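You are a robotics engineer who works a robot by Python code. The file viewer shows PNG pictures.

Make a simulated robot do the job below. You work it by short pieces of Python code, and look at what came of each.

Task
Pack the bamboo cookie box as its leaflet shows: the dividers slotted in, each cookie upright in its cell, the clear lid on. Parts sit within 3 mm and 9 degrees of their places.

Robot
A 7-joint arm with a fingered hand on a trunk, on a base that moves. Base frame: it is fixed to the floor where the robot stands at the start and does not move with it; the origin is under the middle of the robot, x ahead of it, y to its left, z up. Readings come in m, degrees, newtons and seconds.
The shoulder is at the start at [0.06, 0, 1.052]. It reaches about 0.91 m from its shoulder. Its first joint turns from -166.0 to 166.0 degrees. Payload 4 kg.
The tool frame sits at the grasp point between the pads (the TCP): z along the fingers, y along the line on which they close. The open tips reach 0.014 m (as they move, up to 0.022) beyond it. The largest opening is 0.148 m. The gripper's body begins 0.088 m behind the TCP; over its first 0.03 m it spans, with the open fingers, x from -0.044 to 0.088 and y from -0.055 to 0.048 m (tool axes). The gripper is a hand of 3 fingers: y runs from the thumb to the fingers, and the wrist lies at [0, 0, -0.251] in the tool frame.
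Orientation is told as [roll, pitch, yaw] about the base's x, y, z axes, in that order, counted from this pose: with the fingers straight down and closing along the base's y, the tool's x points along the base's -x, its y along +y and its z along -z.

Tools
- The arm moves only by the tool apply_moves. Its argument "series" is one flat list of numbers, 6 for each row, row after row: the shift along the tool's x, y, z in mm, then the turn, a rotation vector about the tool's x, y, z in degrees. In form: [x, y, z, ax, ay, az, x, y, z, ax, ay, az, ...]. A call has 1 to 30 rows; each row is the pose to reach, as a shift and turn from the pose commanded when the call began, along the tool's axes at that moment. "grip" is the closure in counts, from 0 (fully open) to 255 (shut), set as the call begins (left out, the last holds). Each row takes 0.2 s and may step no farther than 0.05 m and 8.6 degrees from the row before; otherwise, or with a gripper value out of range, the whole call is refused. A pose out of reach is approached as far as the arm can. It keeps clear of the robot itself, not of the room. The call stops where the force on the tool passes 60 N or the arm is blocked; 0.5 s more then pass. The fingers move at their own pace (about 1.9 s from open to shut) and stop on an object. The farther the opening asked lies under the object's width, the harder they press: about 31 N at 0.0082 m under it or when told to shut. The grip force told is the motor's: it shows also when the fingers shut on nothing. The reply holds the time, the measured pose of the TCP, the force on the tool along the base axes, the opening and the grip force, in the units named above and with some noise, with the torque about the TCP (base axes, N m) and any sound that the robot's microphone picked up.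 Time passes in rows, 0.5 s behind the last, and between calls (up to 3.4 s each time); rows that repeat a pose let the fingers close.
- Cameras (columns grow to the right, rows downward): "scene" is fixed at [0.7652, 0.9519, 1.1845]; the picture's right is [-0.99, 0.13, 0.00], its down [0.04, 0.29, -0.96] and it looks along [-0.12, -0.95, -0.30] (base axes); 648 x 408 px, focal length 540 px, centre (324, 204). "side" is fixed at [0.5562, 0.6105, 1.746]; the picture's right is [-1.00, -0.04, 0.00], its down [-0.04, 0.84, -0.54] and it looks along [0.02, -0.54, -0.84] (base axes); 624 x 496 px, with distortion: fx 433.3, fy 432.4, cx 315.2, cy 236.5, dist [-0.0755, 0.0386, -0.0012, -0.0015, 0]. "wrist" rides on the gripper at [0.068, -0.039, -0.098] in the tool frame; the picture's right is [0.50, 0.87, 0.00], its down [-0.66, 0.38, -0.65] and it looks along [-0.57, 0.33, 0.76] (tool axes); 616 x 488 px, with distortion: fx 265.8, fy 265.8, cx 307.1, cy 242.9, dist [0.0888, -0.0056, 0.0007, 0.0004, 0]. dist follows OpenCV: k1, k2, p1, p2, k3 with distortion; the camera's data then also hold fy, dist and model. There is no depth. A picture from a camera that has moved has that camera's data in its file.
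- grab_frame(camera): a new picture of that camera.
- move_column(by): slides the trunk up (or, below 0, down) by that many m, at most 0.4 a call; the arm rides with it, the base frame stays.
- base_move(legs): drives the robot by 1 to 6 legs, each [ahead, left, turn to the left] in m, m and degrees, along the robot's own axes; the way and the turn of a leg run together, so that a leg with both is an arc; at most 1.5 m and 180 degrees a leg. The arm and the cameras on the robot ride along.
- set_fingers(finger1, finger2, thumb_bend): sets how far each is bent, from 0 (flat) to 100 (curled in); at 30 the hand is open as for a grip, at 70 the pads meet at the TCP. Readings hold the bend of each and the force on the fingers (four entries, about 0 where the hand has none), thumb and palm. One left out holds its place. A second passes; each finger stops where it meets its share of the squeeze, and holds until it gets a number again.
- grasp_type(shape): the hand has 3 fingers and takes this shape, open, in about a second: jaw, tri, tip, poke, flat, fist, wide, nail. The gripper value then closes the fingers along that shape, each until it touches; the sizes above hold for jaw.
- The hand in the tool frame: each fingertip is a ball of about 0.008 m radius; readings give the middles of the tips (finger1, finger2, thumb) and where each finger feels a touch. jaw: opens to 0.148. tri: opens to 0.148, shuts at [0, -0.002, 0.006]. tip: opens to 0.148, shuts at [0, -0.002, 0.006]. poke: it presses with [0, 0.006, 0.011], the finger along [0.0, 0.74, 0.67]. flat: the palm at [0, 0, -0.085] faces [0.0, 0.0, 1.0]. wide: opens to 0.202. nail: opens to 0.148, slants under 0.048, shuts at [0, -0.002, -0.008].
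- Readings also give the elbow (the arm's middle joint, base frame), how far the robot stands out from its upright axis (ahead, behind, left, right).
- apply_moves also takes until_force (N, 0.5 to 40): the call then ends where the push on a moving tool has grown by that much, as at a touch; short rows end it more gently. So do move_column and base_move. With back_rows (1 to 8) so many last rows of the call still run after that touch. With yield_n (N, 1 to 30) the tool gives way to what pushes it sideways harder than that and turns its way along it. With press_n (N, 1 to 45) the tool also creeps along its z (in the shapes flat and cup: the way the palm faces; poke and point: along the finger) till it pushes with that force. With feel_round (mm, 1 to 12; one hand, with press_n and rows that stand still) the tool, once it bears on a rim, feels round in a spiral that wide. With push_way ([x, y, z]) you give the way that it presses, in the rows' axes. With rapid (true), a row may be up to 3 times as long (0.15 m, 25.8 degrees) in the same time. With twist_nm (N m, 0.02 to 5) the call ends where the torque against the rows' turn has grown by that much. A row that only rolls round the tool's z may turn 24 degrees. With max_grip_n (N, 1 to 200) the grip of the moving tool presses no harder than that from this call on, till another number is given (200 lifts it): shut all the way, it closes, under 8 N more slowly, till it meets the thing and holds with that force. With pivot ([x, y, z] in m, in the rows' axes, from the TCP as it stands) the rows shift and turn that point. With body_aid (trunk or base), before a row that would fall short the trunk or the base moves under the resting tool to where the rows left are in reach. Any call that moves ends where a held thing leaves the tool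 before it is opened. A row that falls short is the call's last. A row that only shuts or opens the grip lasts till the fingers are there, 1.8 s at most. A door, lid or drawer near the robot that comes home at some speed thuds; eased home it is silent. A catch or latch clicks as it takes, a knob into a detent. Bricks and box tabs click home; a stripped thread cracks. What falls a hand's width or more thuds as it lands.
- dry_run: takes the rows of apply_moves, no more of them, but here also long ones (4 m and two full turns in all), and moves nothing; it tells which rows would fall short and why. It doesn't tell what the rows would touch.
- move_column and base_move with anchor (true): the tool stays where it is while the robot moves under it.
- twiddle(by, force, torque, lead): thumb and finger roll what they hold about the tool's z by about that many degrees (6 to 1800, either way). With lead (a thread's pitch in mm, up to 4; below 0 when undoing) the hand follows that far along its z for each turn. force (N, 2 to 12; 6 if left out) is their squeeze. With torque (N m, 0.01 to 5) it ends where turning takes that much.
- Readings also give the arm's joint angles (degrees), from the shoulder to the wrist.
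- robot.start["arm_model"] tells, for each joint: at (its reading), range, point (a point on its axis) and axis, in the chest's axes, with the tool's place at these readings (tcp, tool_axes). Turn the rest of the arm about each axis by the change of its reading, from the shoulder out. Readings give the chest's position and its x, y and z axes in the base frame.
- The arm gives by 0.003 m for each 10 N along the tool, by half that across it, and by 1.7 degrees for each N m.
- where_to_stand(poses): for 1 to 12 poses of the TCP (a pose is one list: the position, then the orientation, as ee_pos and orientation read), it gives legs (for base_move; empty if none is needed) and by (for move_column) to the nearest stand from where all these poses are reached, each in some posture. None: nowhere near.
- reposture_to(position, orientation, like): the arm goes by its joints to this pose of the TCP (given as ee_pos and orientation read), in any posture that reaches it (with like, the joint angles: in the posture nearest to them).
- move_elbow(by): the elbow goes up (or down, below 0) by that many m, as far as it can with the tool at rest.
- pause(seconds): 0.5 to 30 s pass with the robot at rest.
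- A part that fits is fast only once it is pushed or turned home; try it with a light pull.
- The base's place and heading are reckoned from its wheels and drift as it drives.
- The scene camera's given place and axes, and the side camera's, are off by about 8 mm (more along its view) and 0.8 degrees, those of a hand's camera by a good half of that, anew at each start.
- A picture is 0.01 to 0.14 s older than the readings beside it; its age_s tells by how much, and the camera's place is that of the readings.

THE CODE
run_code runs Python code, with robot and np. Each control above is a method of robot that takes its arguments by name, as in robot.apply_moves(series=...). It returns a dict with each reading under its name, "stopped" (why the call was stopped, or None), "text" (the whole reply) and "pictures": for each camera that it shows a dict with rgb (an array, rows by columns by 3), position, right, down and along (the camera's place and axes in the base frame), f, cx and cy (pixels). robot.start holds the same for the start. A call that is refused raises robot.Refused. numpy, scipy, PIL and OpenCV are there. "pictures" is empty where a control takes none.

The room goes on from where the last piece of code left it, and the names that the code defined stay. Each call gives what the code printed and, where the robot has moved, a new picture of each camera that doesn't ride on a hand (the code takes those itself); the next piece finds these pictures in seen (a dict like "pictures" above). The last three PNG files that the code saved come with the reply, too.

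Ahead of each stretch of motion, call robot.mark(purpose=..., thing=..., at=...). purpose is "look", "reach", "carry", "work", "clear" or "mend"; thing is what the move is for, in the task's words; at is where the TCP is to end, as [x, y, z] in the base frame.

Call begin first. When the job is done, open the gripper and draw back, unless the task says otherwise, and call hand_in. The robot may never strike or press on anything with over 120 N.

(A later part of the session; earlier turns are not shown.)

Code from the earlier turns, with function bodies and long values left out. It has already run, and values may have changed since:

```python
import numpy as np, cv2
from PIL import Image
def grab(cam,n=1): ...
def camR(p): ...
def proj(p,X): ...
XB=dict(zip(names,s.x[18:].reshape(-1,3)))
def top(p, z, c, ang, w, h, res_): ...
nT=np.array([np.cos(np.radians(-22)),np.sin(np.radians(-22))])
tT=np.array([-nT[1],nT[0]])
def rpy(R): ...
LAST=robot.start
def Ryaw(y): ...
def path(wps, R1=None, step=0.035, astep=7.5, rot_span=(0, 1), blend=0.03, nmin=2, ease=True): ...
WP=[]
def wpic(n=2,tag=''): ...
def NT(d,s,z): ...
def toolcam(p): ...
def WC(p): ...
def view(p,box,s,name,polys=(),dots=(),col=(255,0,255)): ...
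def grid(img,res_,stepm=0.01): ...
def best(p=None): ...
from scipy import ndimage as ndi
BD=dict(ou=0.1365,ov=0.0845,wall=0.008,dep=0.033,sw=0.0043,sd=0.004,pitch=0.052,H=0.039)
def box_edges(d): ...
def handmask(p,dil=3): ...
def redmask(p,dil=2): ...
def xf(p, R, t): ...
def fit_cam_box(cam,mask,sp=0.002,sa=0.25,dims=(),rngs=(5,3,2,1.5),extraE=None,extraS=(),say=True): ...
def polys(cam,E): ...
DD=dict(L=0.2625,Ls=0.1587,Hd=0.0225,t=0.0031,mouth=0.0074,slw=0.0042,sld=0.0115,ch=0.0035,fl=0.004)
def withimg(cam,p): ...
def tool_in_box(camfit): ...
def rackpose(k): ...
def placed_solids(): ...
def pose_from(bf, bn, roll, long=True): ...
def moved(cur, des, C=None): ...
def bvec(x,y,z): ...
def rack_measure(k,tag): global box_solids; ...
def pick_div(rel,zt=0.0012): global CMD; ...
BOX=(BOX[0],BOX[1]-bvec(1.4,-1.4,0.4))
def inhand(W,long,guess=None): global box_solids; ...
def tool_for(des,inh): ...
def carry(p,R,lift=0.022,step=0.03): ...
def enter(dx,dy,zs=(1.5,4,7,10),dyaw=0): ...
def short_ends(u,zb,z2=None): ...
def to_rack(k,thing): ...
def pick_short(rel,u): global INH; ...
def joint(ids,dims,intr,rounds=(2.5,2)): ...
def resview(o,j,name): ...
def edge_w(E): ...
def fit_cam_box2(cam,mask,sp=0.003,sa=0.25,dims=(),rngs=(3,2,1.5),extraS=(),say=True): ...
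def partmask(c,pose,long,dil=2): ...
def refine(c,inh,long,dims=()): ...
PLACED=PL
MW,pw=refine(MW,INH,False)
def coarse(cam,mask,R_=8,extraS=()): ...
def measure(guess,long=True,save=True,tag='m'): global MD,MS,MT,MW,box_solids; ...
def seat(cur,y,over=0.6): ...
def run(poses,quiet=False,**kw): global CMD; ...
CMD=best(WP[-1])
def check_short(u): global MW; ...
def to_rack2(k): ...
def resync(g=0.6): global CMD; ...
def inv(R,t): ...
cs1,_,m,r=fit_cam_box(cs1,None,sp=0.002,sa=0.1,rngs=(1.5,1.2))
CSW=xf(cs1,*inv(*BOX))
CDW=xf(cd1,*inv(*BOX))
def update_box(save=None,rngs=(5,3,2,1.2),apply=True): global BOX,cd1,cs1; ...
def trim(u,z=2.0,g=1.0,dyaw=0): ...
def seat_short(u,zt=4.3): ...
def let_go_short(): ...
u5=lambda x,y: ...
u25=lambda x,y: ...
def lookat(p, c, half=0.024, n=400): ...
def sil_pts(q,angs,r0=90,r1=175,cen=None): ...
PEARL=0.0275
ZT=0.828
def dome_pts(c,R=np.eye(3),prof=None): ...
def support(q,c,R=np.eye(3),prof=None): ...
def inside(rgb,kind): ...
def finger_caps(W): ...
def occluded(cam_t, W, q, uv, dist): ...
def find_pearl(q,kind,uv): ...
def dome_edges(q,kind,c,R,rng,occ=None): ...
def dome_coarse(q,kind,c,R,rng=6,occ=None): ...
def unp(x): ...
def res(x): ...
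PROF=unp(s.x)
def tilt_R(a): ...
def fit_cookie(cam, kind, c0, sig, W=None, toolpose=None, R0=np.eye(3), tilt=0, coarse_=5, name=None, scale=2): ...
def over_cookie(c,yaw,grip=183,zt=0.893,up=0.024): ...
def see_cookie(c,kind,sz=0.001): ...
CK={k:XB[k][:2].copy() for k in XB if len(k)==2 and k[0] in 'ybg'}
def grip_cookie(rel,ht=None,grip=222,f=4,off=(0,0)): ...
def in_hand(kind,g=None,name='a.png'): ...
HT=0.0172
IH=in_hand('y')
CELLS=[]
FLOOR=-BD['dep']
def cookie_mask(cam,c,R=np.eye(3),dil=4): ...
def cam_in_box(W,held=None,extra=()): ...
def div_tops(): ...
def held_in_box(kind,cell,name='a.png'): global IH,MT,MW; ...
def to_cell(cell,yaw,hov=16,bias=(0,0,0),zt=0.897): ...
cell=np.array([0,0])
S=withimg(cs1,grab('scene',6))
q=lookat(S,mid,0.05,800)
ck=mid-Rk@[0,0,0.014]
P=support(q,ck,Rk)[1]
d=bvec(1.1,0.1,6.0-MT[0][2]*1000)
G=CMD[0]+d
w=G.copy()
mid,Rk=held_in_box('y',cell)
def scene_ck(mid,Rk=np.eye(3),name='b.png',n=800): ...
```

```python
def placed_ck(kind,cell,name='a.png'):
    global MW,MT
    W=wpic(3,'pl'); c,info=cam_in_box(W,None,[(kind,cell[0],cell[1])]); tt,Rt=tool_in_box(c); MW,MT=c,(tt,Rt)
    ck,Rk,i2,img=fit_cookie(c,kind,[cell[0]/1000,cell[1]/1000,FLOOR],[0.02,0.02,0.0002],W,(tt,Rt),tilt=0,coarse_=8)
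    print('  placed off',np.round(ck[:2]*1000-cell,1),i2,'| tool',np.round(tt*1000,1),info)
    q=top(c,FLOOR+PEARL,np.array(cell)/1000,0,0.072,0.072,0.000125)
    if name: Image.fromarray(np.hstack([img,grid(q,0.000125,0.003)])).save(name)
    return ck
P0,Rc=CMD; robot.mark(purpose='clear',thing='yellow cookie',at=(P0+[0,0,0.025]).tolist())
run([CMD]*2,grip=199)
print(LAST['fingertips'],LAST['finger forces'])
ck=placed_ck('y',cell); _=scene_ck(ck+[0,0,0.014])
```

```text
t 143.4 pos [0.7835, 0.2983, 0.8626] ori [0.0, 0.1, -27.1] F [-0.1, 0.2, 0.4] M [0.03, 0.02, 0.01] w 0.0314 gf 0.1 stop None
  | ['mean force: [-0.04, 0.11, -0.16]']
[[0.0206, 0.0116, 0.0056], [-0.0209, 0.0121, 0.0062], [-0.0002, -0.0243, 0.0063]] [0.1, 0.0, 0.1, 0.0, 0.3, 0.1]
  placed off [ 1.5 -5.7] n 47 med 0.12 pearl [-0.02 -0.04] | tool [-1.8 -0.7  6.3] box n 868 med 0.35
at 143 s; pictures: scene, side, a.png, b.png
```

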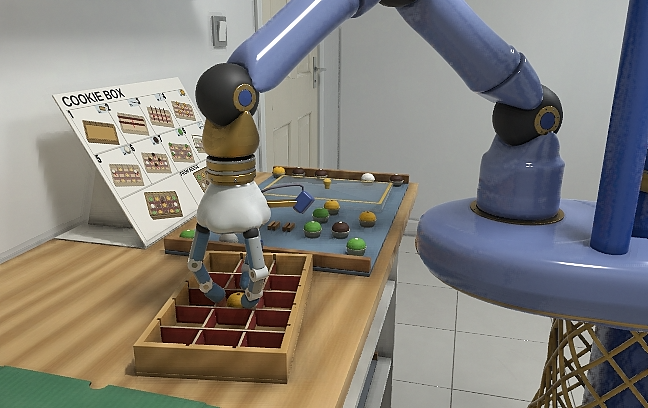

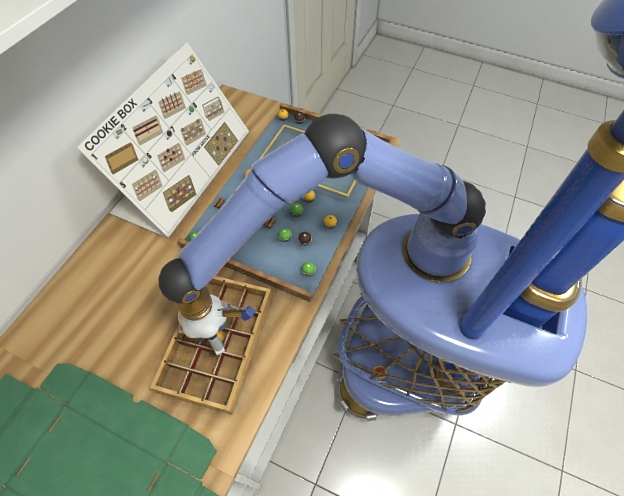

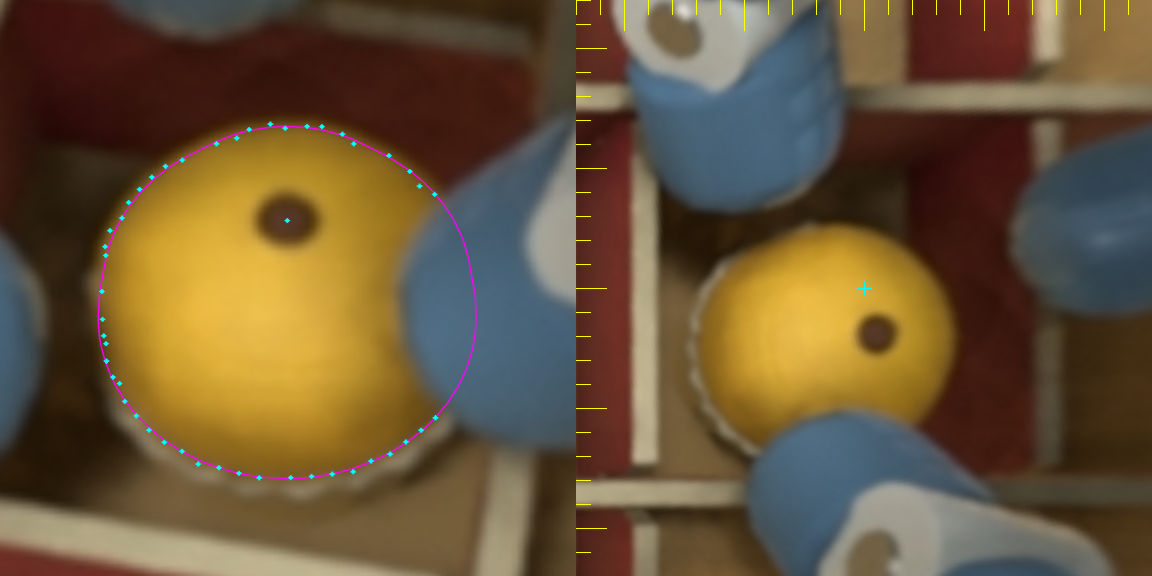

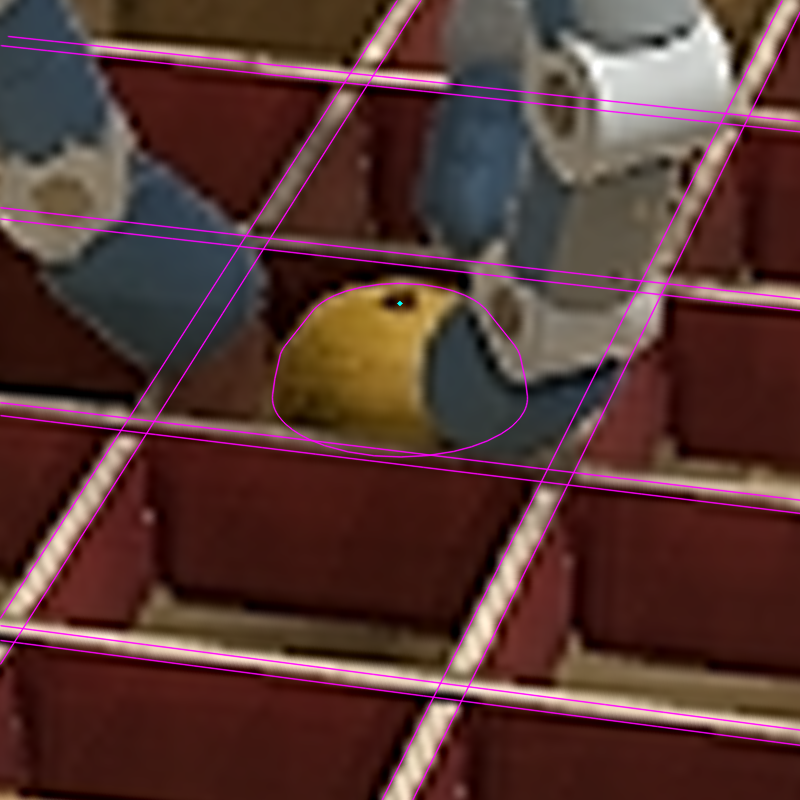

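```python
G=CMD[0]+bvec(0,1.0,-2.6); robot.mark(purpose='mend',thing='yellow cookie',at=G.tolist())
run(path([G],step=0.002),grip=210,max_grip_n=2)
print(LAST['fingertips'],LAST['finger forces'])
ck=placed_ck('y',cell,None)
run([CMD]*2,grip=238,max_grip_n=2)
print(LAST['fingertips'],LAST['finger forces'])
ck=placed_ck('y',cell); _=scene_ck(ck+[0,0,0.014])
```

```text
t 144.1 pos [0.7831, 0.2998, 0.8628] ori [-0.1, 0.1, -27.2] F [-1.5, -0.8, 3.8] M [-0.11, 0.03, 0.02] w 0.0311 gf 2.1 stop None
  | ['touch: [-, -, [-0.0056, -0.0233, 0.0137]]']
[[0.0187, 0.01, 0.0056], [-0.0174, 0.0098, 0.0055], [-0.0004, -0.0214, 0.0049]] [0.1, 0.0, 0.1, 0.0, 3.3, 0.1]
  placed off [ 1.5 -5.8] n 42 med 0.12 pearl [ 0.02 -0.07] | tool [-1.7  0.   5. ] box n 845 med 0.34
t 145.4 pos [0.7831, 0.3001, 0.8624] ori [0.0, 0.1, -27.1] F [0.3, -0.4, 1.1] M [-0.02, 0.01, 0.0] w 0.0145 gf 2.5 stop None
  | ['mean force: [0.39, -0.09, 0.86]', 'touch: [[0.0092, 0.0069, 0.0137], [-0.0111, 0.0069, 0.0134], [0.0, -0.011, 0.0121]]']
[[0.0106, 0.0071, 0.0047], [-0.0138, 0.0078, 0.0051], [0.0005, -0.0136, 0.0059]] [0.5, 1.1, 0.1, 0.1, 0.9, 0.0]
  placed off [ 2.  -0.4] n 17 med 0.09 pearl [-0.05 -0.07] | tool [-1.6  0.4  4.3] box n 876 med 0.36
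at 145 s; pictures: scene, side, a.png, b.png
```

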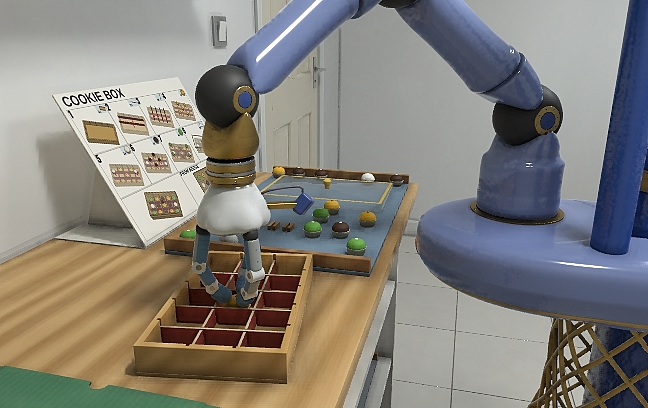

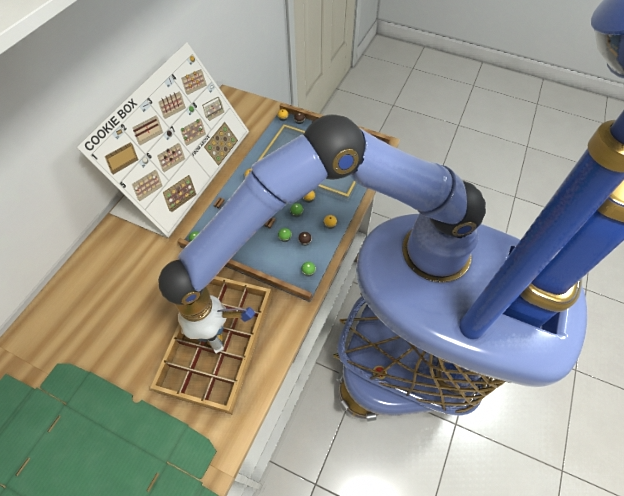

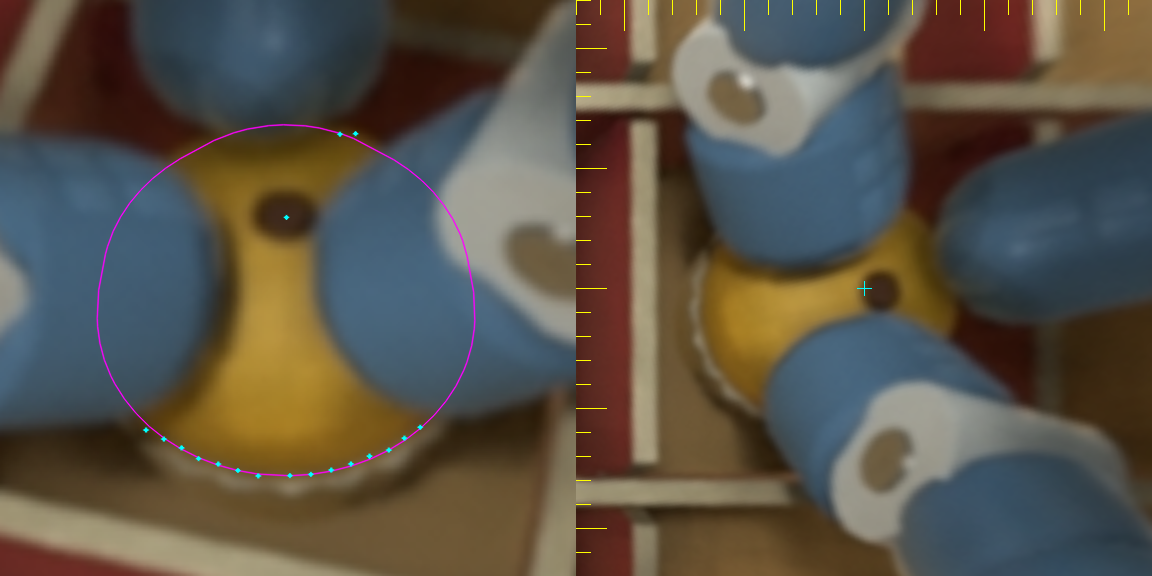

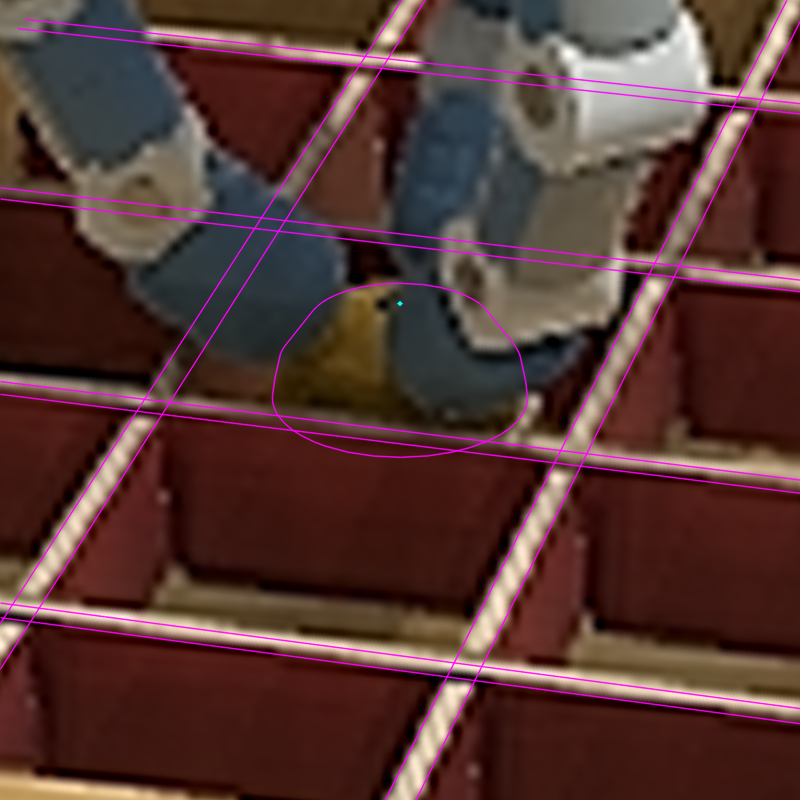

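```python
P0,Rc=CMD
run([(P0+bvec(-1.0,0.1,0),Rc),(P0+bvec(-1.9,0.2,0),Rc)])
ck=placed_ck('y',cell,None)
P0,Rc=CMD; robot.mark(purpose='clear',thing='yellow cookie',at=(P0+[0,0,0.024]).tolist())
run([(P0+[0,0,z],Rc) for z in(0.003,0.010,0.019,0.024)],grip=226)
ck=placed_ck('y',cell); _=scene_ck(ck+[0,0,0.014])
```

```text
t 146.2 pos [0.7824, 0.2998, 0.8621] ori [0.0, 0.0, -27.1] F [1.6, -0.1, 2.5] M [-0.01, -0.08, -0.02] w 0.0143 gf 1.6 stop None
  | ['touch: [[0.0096, 0.0066, 0.0132], [-0.0108, 0.0066, 0.014], [-0.001, -0.0115, 0.0122]]']
  placed off [ 0.7 -0.4] n 18 med 0.10 pearl [-0.06 -0.05] | tool [-2.8  0.4  4.2] box n 919 med 0.37
t 147.5 pos [0.7813, 0.3002, 0.8847] ori [0.0, 0.1, -27.1] F [0.2, -0.2, -0.5] M [0.01, 0.0, -0.02] w 0.0164 gf 0.0 stop None
  placed off [ 0.6 -0.1] n 40 med 0.17 pearl [-0.01 -0.13] | tool [-4.   0.  28.1] box n 1045 med 0.32
at 147 s; pictures: scene, side, a.png, b.png
```

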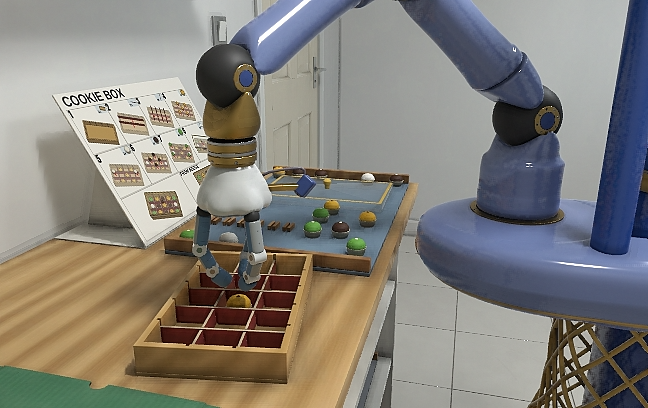

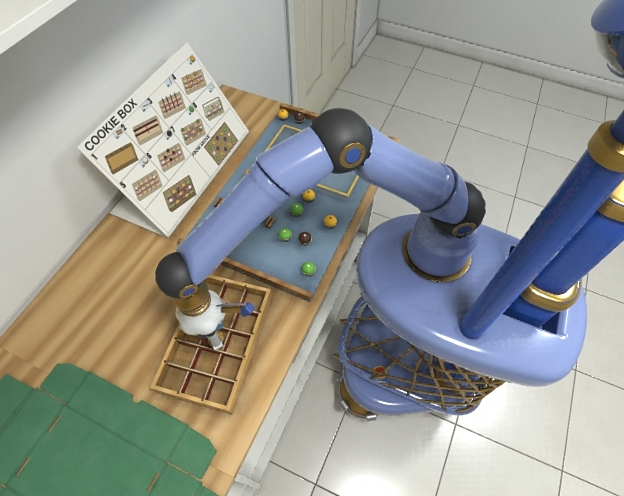

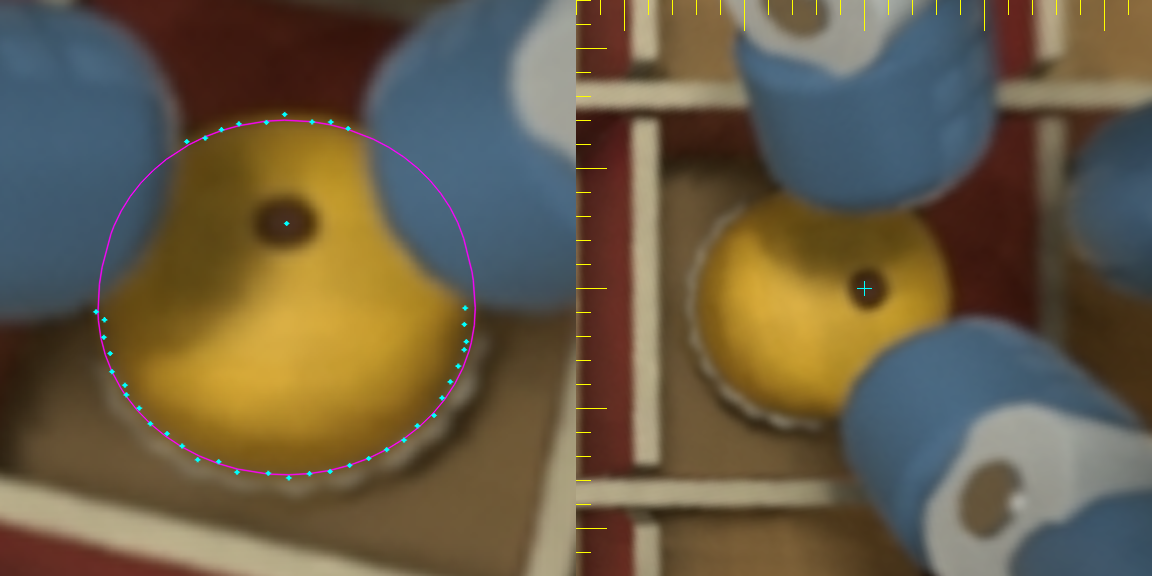

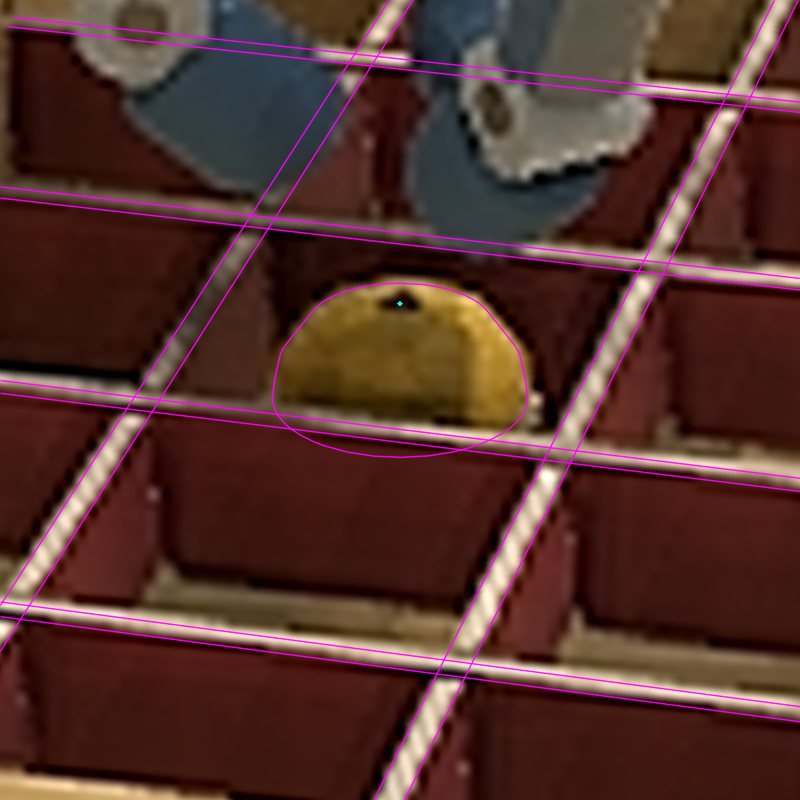

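```python
CELLS.append(('y',0,0)); CK.pop('y3')
D=withimg(CDW,grab('side',6)); S=withimg(CSW,grab('scene',6))
# whites from the hand camera's and the side camera's pictures
W=[w for w in WP if w['tag']=='ck'][0]
c1,_,i1,im1=fit_cookie(WC(W),'w',np.r_[NT(0.705,0.368,0)[:2],ZT],[.02,.02,.0005],coarse_=8); print('w1',np.round(c1,4),c1[:2]@nT,c1[:2]@tT,i1)
c2,_,i2,im2=fit_cookie(WC(W),'g',np.r_[CK['g4'],ZT],[.02,.02,.0005],coarse_=5); print('g4',np.round(c2,4),c2[:2]@nT,c2[:2]@tT,i2)
c3,_,i3,im3=fit_cookie(WC(WP[0]),'w',[0.48,-0.315,ZT],[.02,.02,.0005],coarse_=10); print('w2',np.round(c3,4),c3[:2]@nT,c3[:2]@tT,i3)
Image.fromarray(np.hstack([im1,im2,im3])).save('a.png')
c=NT(0.65,-0.12,0)[:2]
Image.fromarray(np.vstack([grid(top(p_,0.85,c,-22,0.40,0.12,0.00025),0.00025) for p_ in(WC(WP[0]),WC(WP[1]),D)])).save('b.png')
```

```text
w1 [0.8051 0.0654 0.8284] 0.7219829659919057 0.3622010405673216 n 52 med 0.25
g4 [0.8761 0.0426 0.827 ] 0.796310305818736 0.3677097483950134 n 57 med 0.40 pearl [-0.06  0.02]
w2 [ 0.4803 -0.318   0.8286] 0.5644663348409147 -0.11490171867143968 n 54 med 0.36
at 147 s; pictures: a.png, b.png
```

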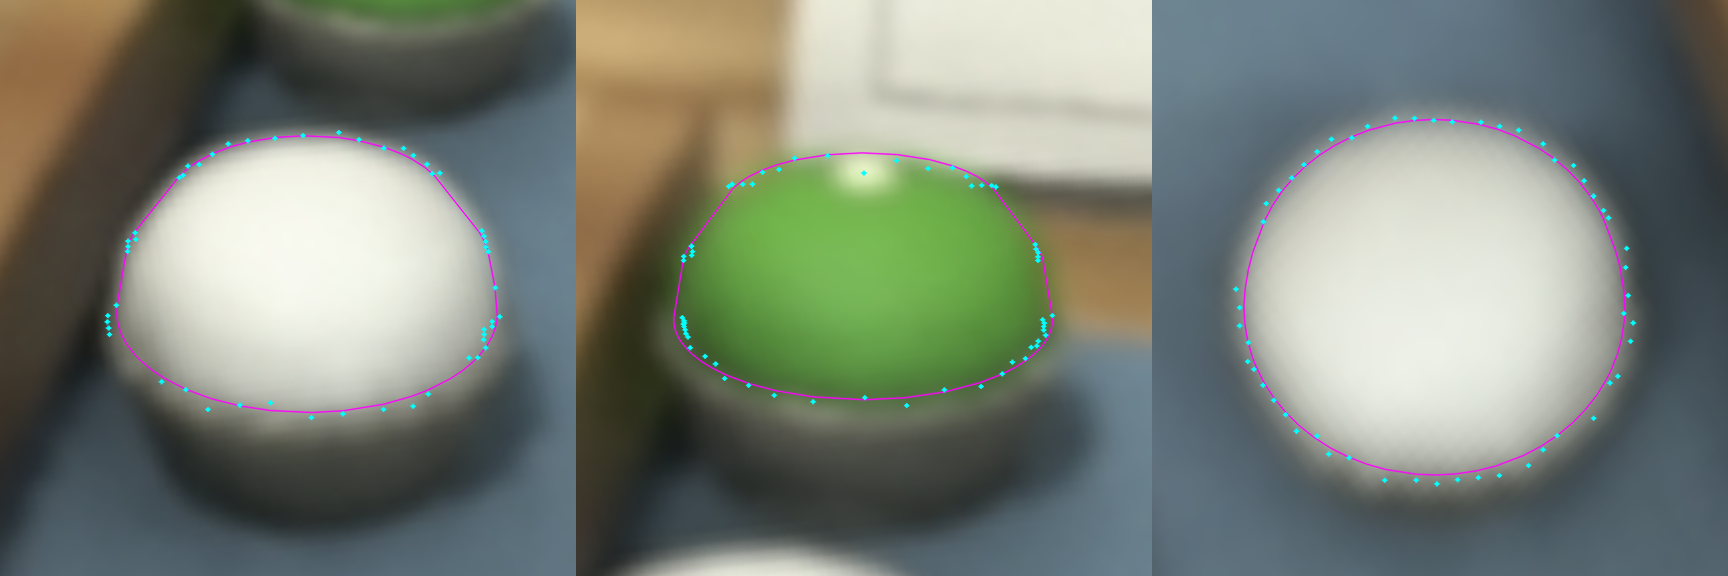

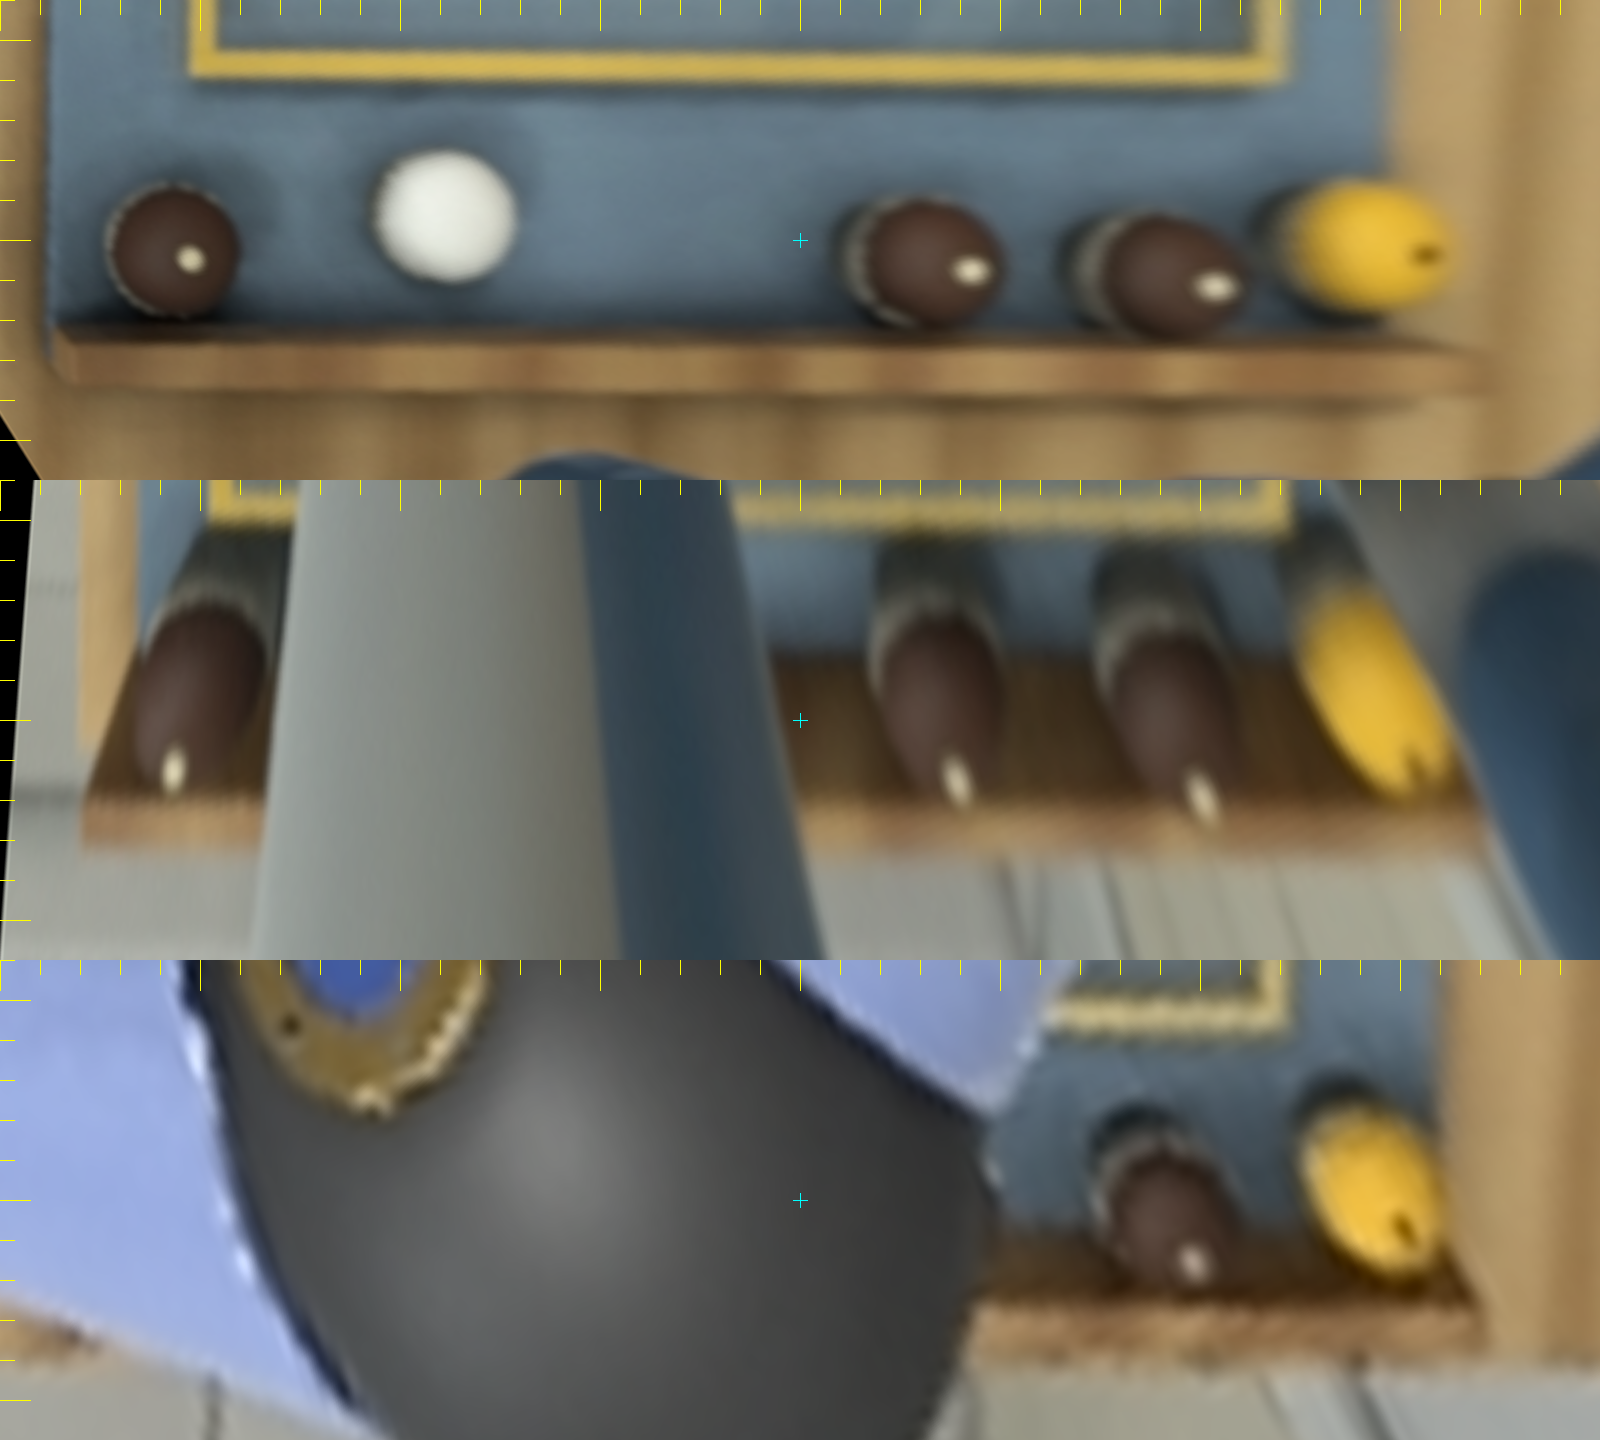

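```python
CK['w1']=c1[:2].copy(); CK['w2']=c3[:2].copy(); CK['g4']=(CK['g4']+c2[:2])/2
WALL=[0.387,-0.147]; WALLZ=0.848
def fingers_axis(c,yaw,r,ztip):
    P=[]
    for a in np.radians(yaw-90+np.array([0,120,240])):
        e=np.array([np.cos(a),np.sin(a),0]); t=np.r_[c[:2],ztip]+e*r; th=np.radians(np.interp(r,[0.008,0.022,0.035],[60,53,46]))
        j=t+0.02*(e*np.sin(th)+[0,0,np.cos(th)]); k=j+0.03*(e*0.5+[0,0,0.866])
        P+=[t+(j-t)*s for s in np.linspace(0,1,9)]+[j+(k-j)*s for s in np.linspace(.2,1,5)]
    return np.array(P)
def tray_clear(k,yaw,r=0.0275,off=(0,0),ht=None):
    P=fingers_axis(CK[k]+off,yaw,r,ZT+(ht or HT)+0.0005); d={}
    s=P[:,:2]@tT; n=P[:,:2]@nT
    d['wall']=min(np.hypot(np.clip(WALL[0]-s,0,None),np.clip(P[:,2]-WALLZ,0,None)).min(),np.hypot(np.clip(s-WALL[1],0,None),np.clip(P[:,2]-WALLZ,0,None)).min())
    l1,l4=XB['lid1'][:2],XB['lid4'][:2]
    dn=np.clip(np.maximum(l1@nT-n,n-l4@nT),0,None); ds=np.clip(np.maximum(s-l1@tT,l4@tT-s),0,None)
    d['lid']=np.sqrt(dn**2+ds**2+np.clip(P[:,2]-0.846,0,None)**2).min()
    for j in CK:
        if j!=k and np.linalg.norm(CK[j]-CK[k])<0.1:
            X=dome_pts(np.r_[CK[j],ZT],prof=np.vstack([PROF,[[0.017,0.014],[0.0135,0.0218]]])); d[j]=np.linalg.norm(P[:,None]-X[None],axis=2).min()
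    j=min(d,key=d.get); return round((d[j]-0.009)*1000,1),j
for k in CK:
    print(k,np.round([CK[k]@nT,CK[k]@tT],3),' '.join('%d:%.0f%s'%(y,*[min(tray_clear(k,y)[0],15),tray_clear(k,y)[1][:2]]) for y in range(-142,-21,10)))
```

```text
y1 [0.513 0.184] -142:15b1 -132:15b1 -122:15b1 -112:15b1 -102:15b1 -92:15b1 -82:15b1 -72:15b1 -62:15g3 -52:15g3 -42:15g3 -32:15g3 -22:15b1
y2 [0.597 0.129] -142:-4li -132:-4li -122:-3li -112:-1li -102:-1g3 -92:-3g3 -82:-2g3 -72:2g3 -62:1li -52:-1li -42:-3li -32:-4li -22:-4li
y4 [0.771 0.129] -142:-5li -132:-4li -122:1li -112:6li -102:11li -92:14li -82:9li -72:4li -62:1li -52:-2li -42:-3li -32:-4li -22:-5li
b1 [0.549 0.256] -142:-2g2 -132:3g2 -122:8g2 -112:13g2 -102:15g2 -92:14g2 -82:10g2 -72:5g2 -62:-0g2 -52:-5g2 -42:-6g2 -32:-6g2 -22:-2g2
b2 [ 0.496 -0.123] -142:-9wa -132:-9wa -122:-9wa -112:-9wa -102:-8wa -92:-6wa -82:-2wa -72:-6wa -62:-8wa -52:-9wa -42:-9wa -32:-9wa -22:-9wa
g1 [0.505 0.33 ] -142:15wa -132:15wa -122:15wa -112:14wa -102:11wa -92:9wa -82:9wa -72:9wa -62:11wa -52:14wa -42:15wa -32:15wa -22:15wa
g2 [0.599 0.266] -142:10b1 -132:5b1 -122:-0b1 -112:-5b1 -102:-6b1 -92:-6b1 -82:-2b1 -72:3b1 -62:8b1 -52:13b1 -42:15b1 -32:14b1 -22:10b1
g3 [0.605 0.185] -142:-2y2 -132:2y2 -122:7y2 -112:13y2 -102:15y2 -92:15g2 -82:15g2 -72:14y2 -62:9y2 -52:4y2 -42:-1y2 -32:-3y2 -22:-2y2
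g4 [0.796 0.367] -142:-4wa -132:-8wa -122:-9wa -112:-9wa -102:-9wa -92:-9wa -82:-9wa -72:-9wa -62:-9wa -52:-9wa -42:-9wa -32:-8wa -22:-4wa
y5 [ 0.799 -0.123] -142:-9wa -132:-9wa -122:-9wa -112:-9wa -102:-8wa -92:-5wa -82:-1wa -72:-5wa -62:-8wa -52:-9wa -42:-9wa -32:-9wa -22:-9wa
b3 [ 0.688 -0.126] -142:-9wa -132:-9wa -122:-9wa -112:-9wa -102:-9wa -92:-8wa -82:-4wa -72:-8wa -62:-9wa -52:-9wa -42:-9wa -32:-9wa -22:-9wa
b4 [ 0.747 -0.13 ] -142:-9wa -132:-9wa -122:-9wa -112:-9wa -102:-9wa -92:-9wa -82:-8wa -72:-9wa -62:-9wa -52:-9wa -42:-9wa -32:-9wa -22:-9wa
w1 [0.722 0.362] -142:-1wa -132:-5wa -122:-8wa -112:-9wa -102:-9wa -92:-9wa -82:-9wa -72:-9wa -62:-9wa -52:-9wa -42:-8wa -32:-5wa -22:-1wa
w2 [ 0.564 -0.115] -142:-8wa -132:-8wa -122:-6wa -112:-5wa -102:-3li -92:-4li -82:-5li -72:-4li -62:-3li -52:-5wa -42:-6wa -32:-8wa -22:-8wa
at 147 s; pictures: none, as the robot has not moved
```

```python
def down_to(rel,kind,ht=None,off=(0,0)):
    ht=HT if ht is None else ht
    G=CMD[0]+rel+[off[0],off[1],ht+0.0058]; w=G.copy(); w[2]+=0.014
    run(path([w,G],step=0.011,blend=0.008),until_force=None) if False else run(path([w,G],step=0.011,blend=0.008))
    W=wpic(3,'low'); t,R=toolcam(W); b=(best(W)[0]*3+CMD[0])/4; cam=dict(WC(W)); cam['position']=cam['position']+(b-t)
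    cc,_,info,img=fit_cookie(cam,kind,[b[0]-off[0],b[1]-off[1],ZT],[0.02,0.02,0.0007],W,(b,R))
    print('  cookie from tool',np.round((cc-b)*1000,1),'tool axes',np.round(R.T@(cc-b)*1000,1),info,'forces',LAST['finger forces'])
    return cc-b
k='y1'; c=CK[k]; robot.mark(purpose='reach',thing='yellow cookie',at=[c[0],c[1],ZT+HT+0.006])
over_cookie(c,-42,grip=186,zt=0.892)
cc,rel=see_cookie(c,'y')
OFFT=np.array([-0.001,0.0004,0])
rel2=down_to(rel-CMD[1]@OFFT,'y')
```

```text
t 150.4 pos [0.5459, -0.0208, 0.8754] ori [0.1, -0.1, -41.8] F [-0.3, -0.1, 0.2] M [0.04, 0.02, -0.02] w 0.0394 gf 0.2 stop None
  cookie [ 0.543  -0.0224  0.828 ] from tool [ -2.5  -1.6 -46.9] tool-cmd [ 1.2  0.9 -0.3] n 60 med 0.11 pearl [-0.01 -0.06]
t 151.5 pos [0.5421, -0.0228, 0.8506] ori [0.0, 0.0, -41.9] F [-0.9, 0.5, 0.0] M [0.01, 0.01, -0.01] w 0.0394 gf 0.0 stop None
  cookie from tool [  1.4  -0.3 -22.8] tool axes [-1.2  0.7 22.8] n 59 med 0.14 pearl [-0.02 -0.06] forces [0.0, 0.0, 0.0, 0.0, 0.0, 0.0]
at 151 s; pictures: scene, side, a.png
```

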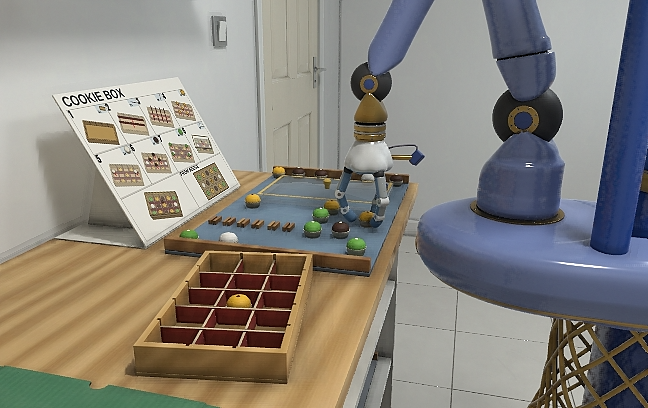

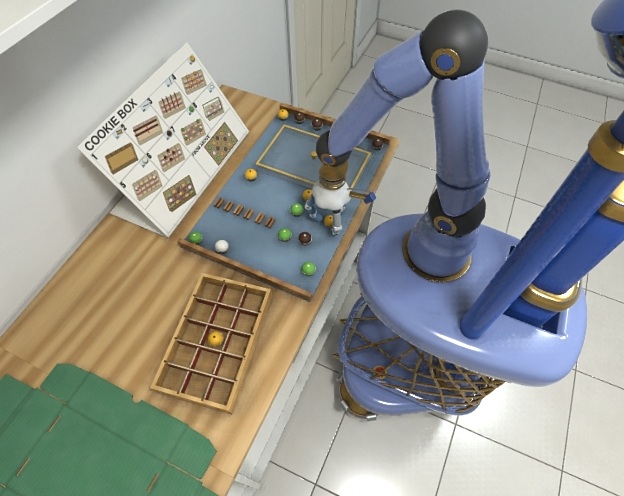

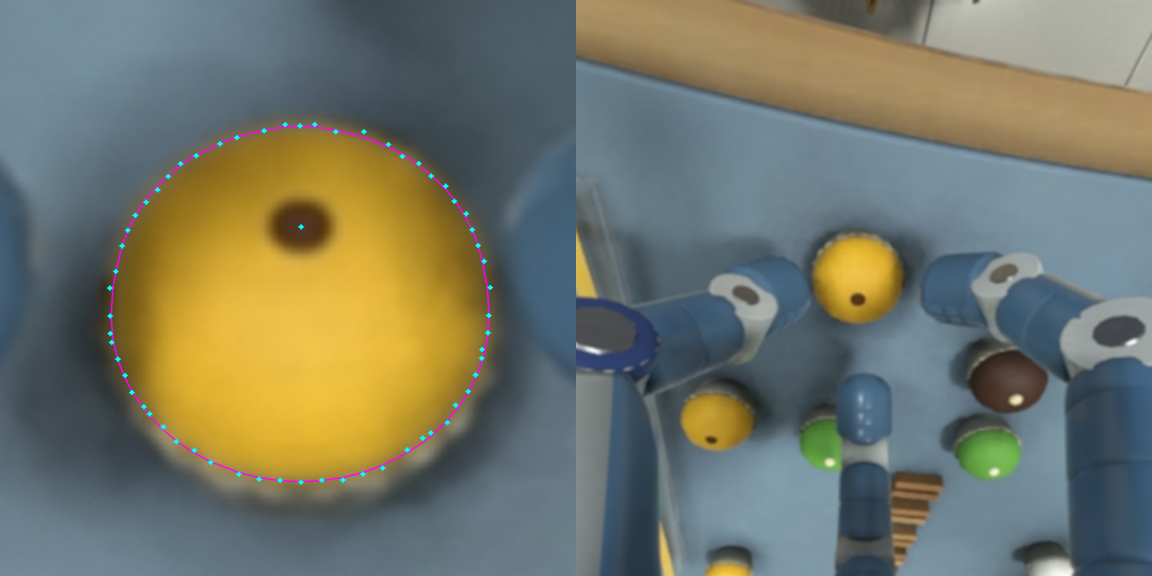

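```python
def tip_r():
    T=np.array(LAST['fingertips']); return np.round(np.linalg.norm(T[:,:2],axis=1)*1000,1)
run([CMD]*2,grip=212,max_grip_n=2)
print(tip_r(),LAST['finger forces'])
IH=in_hand('y'); print(np.round((IH[1]+IH[0]@[0,0,.014])*1000,1))
```

```text
t 152.4 pos [0.5424, -0.0229, 0.8507] ori [0.0, 0.0, -41.8] F [0.4, 0.6, -0.4] M [-0.01, -0.04, 0.03] w 0.0312 gf 2.3 stop None
  | ['mean force: [-0.05, 0.03, 0.27]', 'touch: [[0.0139, 0.0081, 0.0068], [-0.0142, 0.0076, 0.0069], [0.0004, -0.0166, 0.0072]]']
[22.7 23.  22.6] [1.8, 1.1, 0.0, 0.0, 1.3, 0.1]
  in hand (base axes) [  1.   -0.8 -22. ] mid [ 1.1 -0.8 -8. ] tilt [0.3 0.1] n 46 med 0.07 pearl [ 0.01 -0.07]
[-1.4  0.1  8. ]
at 152 s; pictures: scene, side, a.png
```

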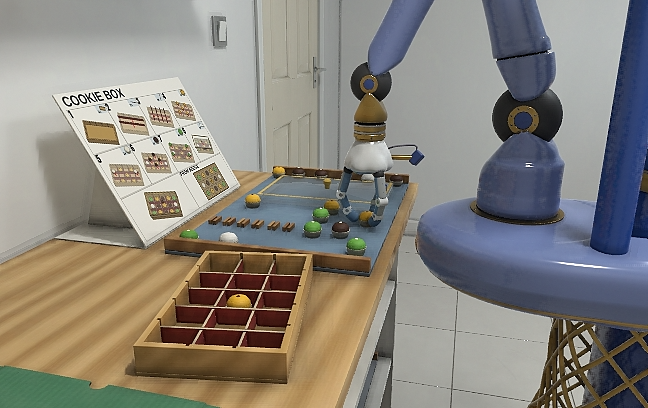

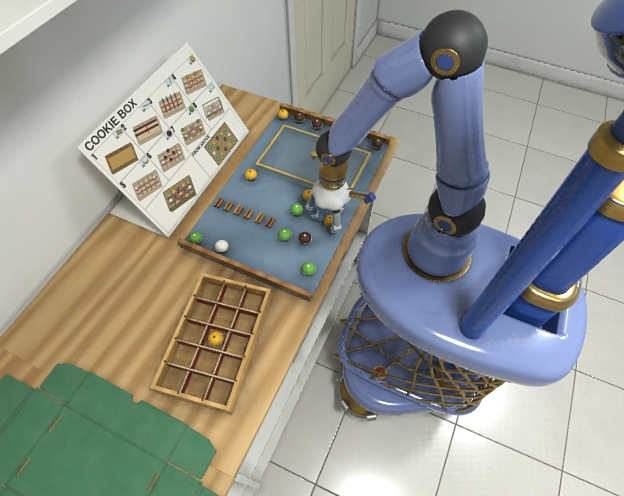

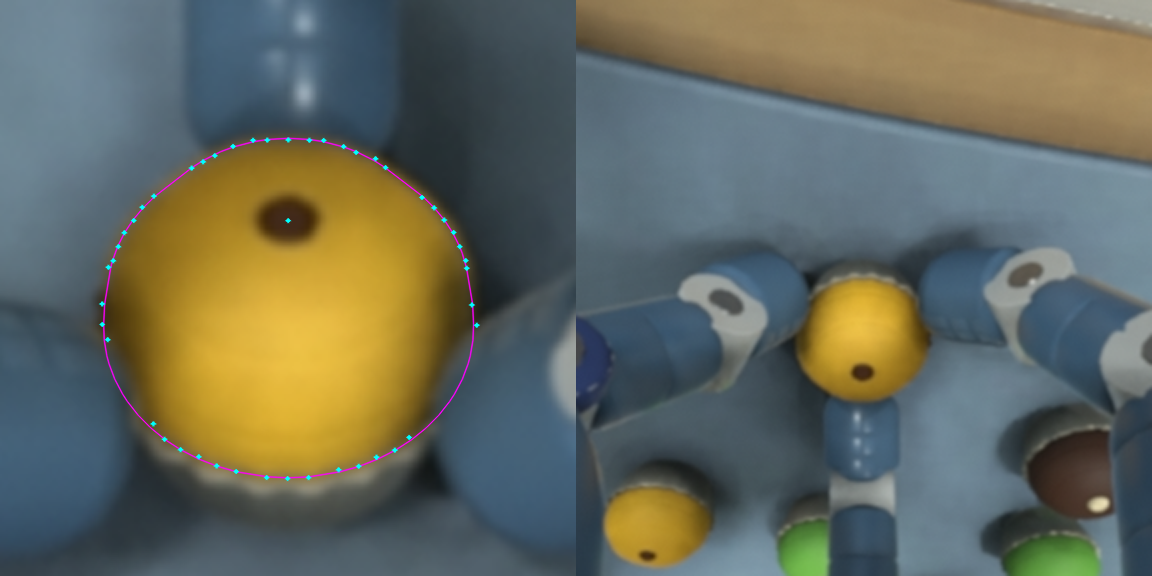

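```python
cell=np.array([-52,52]); robot.mark(purpose='carry',thing='yellow cookie',at=(BOX[1]+bvec(*cell,7)).tolist())
to_cell(cell,-42,hov=18,bias=(-2.5,-1.7,0))
print(tip_r(),LAST['finger forces'])
mid,Rk=held_in_box('y',cell); _=scene_ck(mid,Rk)
```

```text
t 156.1 pos [0.7445, 0.3619, 0.8756] ori [-0.1, 0.0, -41.8] F [0.4, 0.5, -0.4] M [-0.02, -0.01, 0.0] w 0.0323 gf 2.1 stop None
  | ['touch: [[0.0154, 0.0076, 0.0069], [-0.0141, 0.0084, 0.0072], [-0.0002, -0.017, 0.0068]]']
[23.  22.7 22.6] [1.1, 1.1, 0.0, 0.1, 1.4, 0.0]
  in hand (base axes) [  1.6  -0.5 -22.3] mid [ 1.3 -0.8 -8.3] tilt [-1.2 -1.1] n 46 med 0.11 pearl [ 0.01 -0.08]
  tool in box [-52.4  53.6  17.6] minus cmd [-1.6 -0.6 -0.4] | cookie off [1.1 1.1] base z -4.7 tilt [-1.  -1.3] box n 819 med 0.20
at 156 s; pictures: scene, side, a.png, b.png
```

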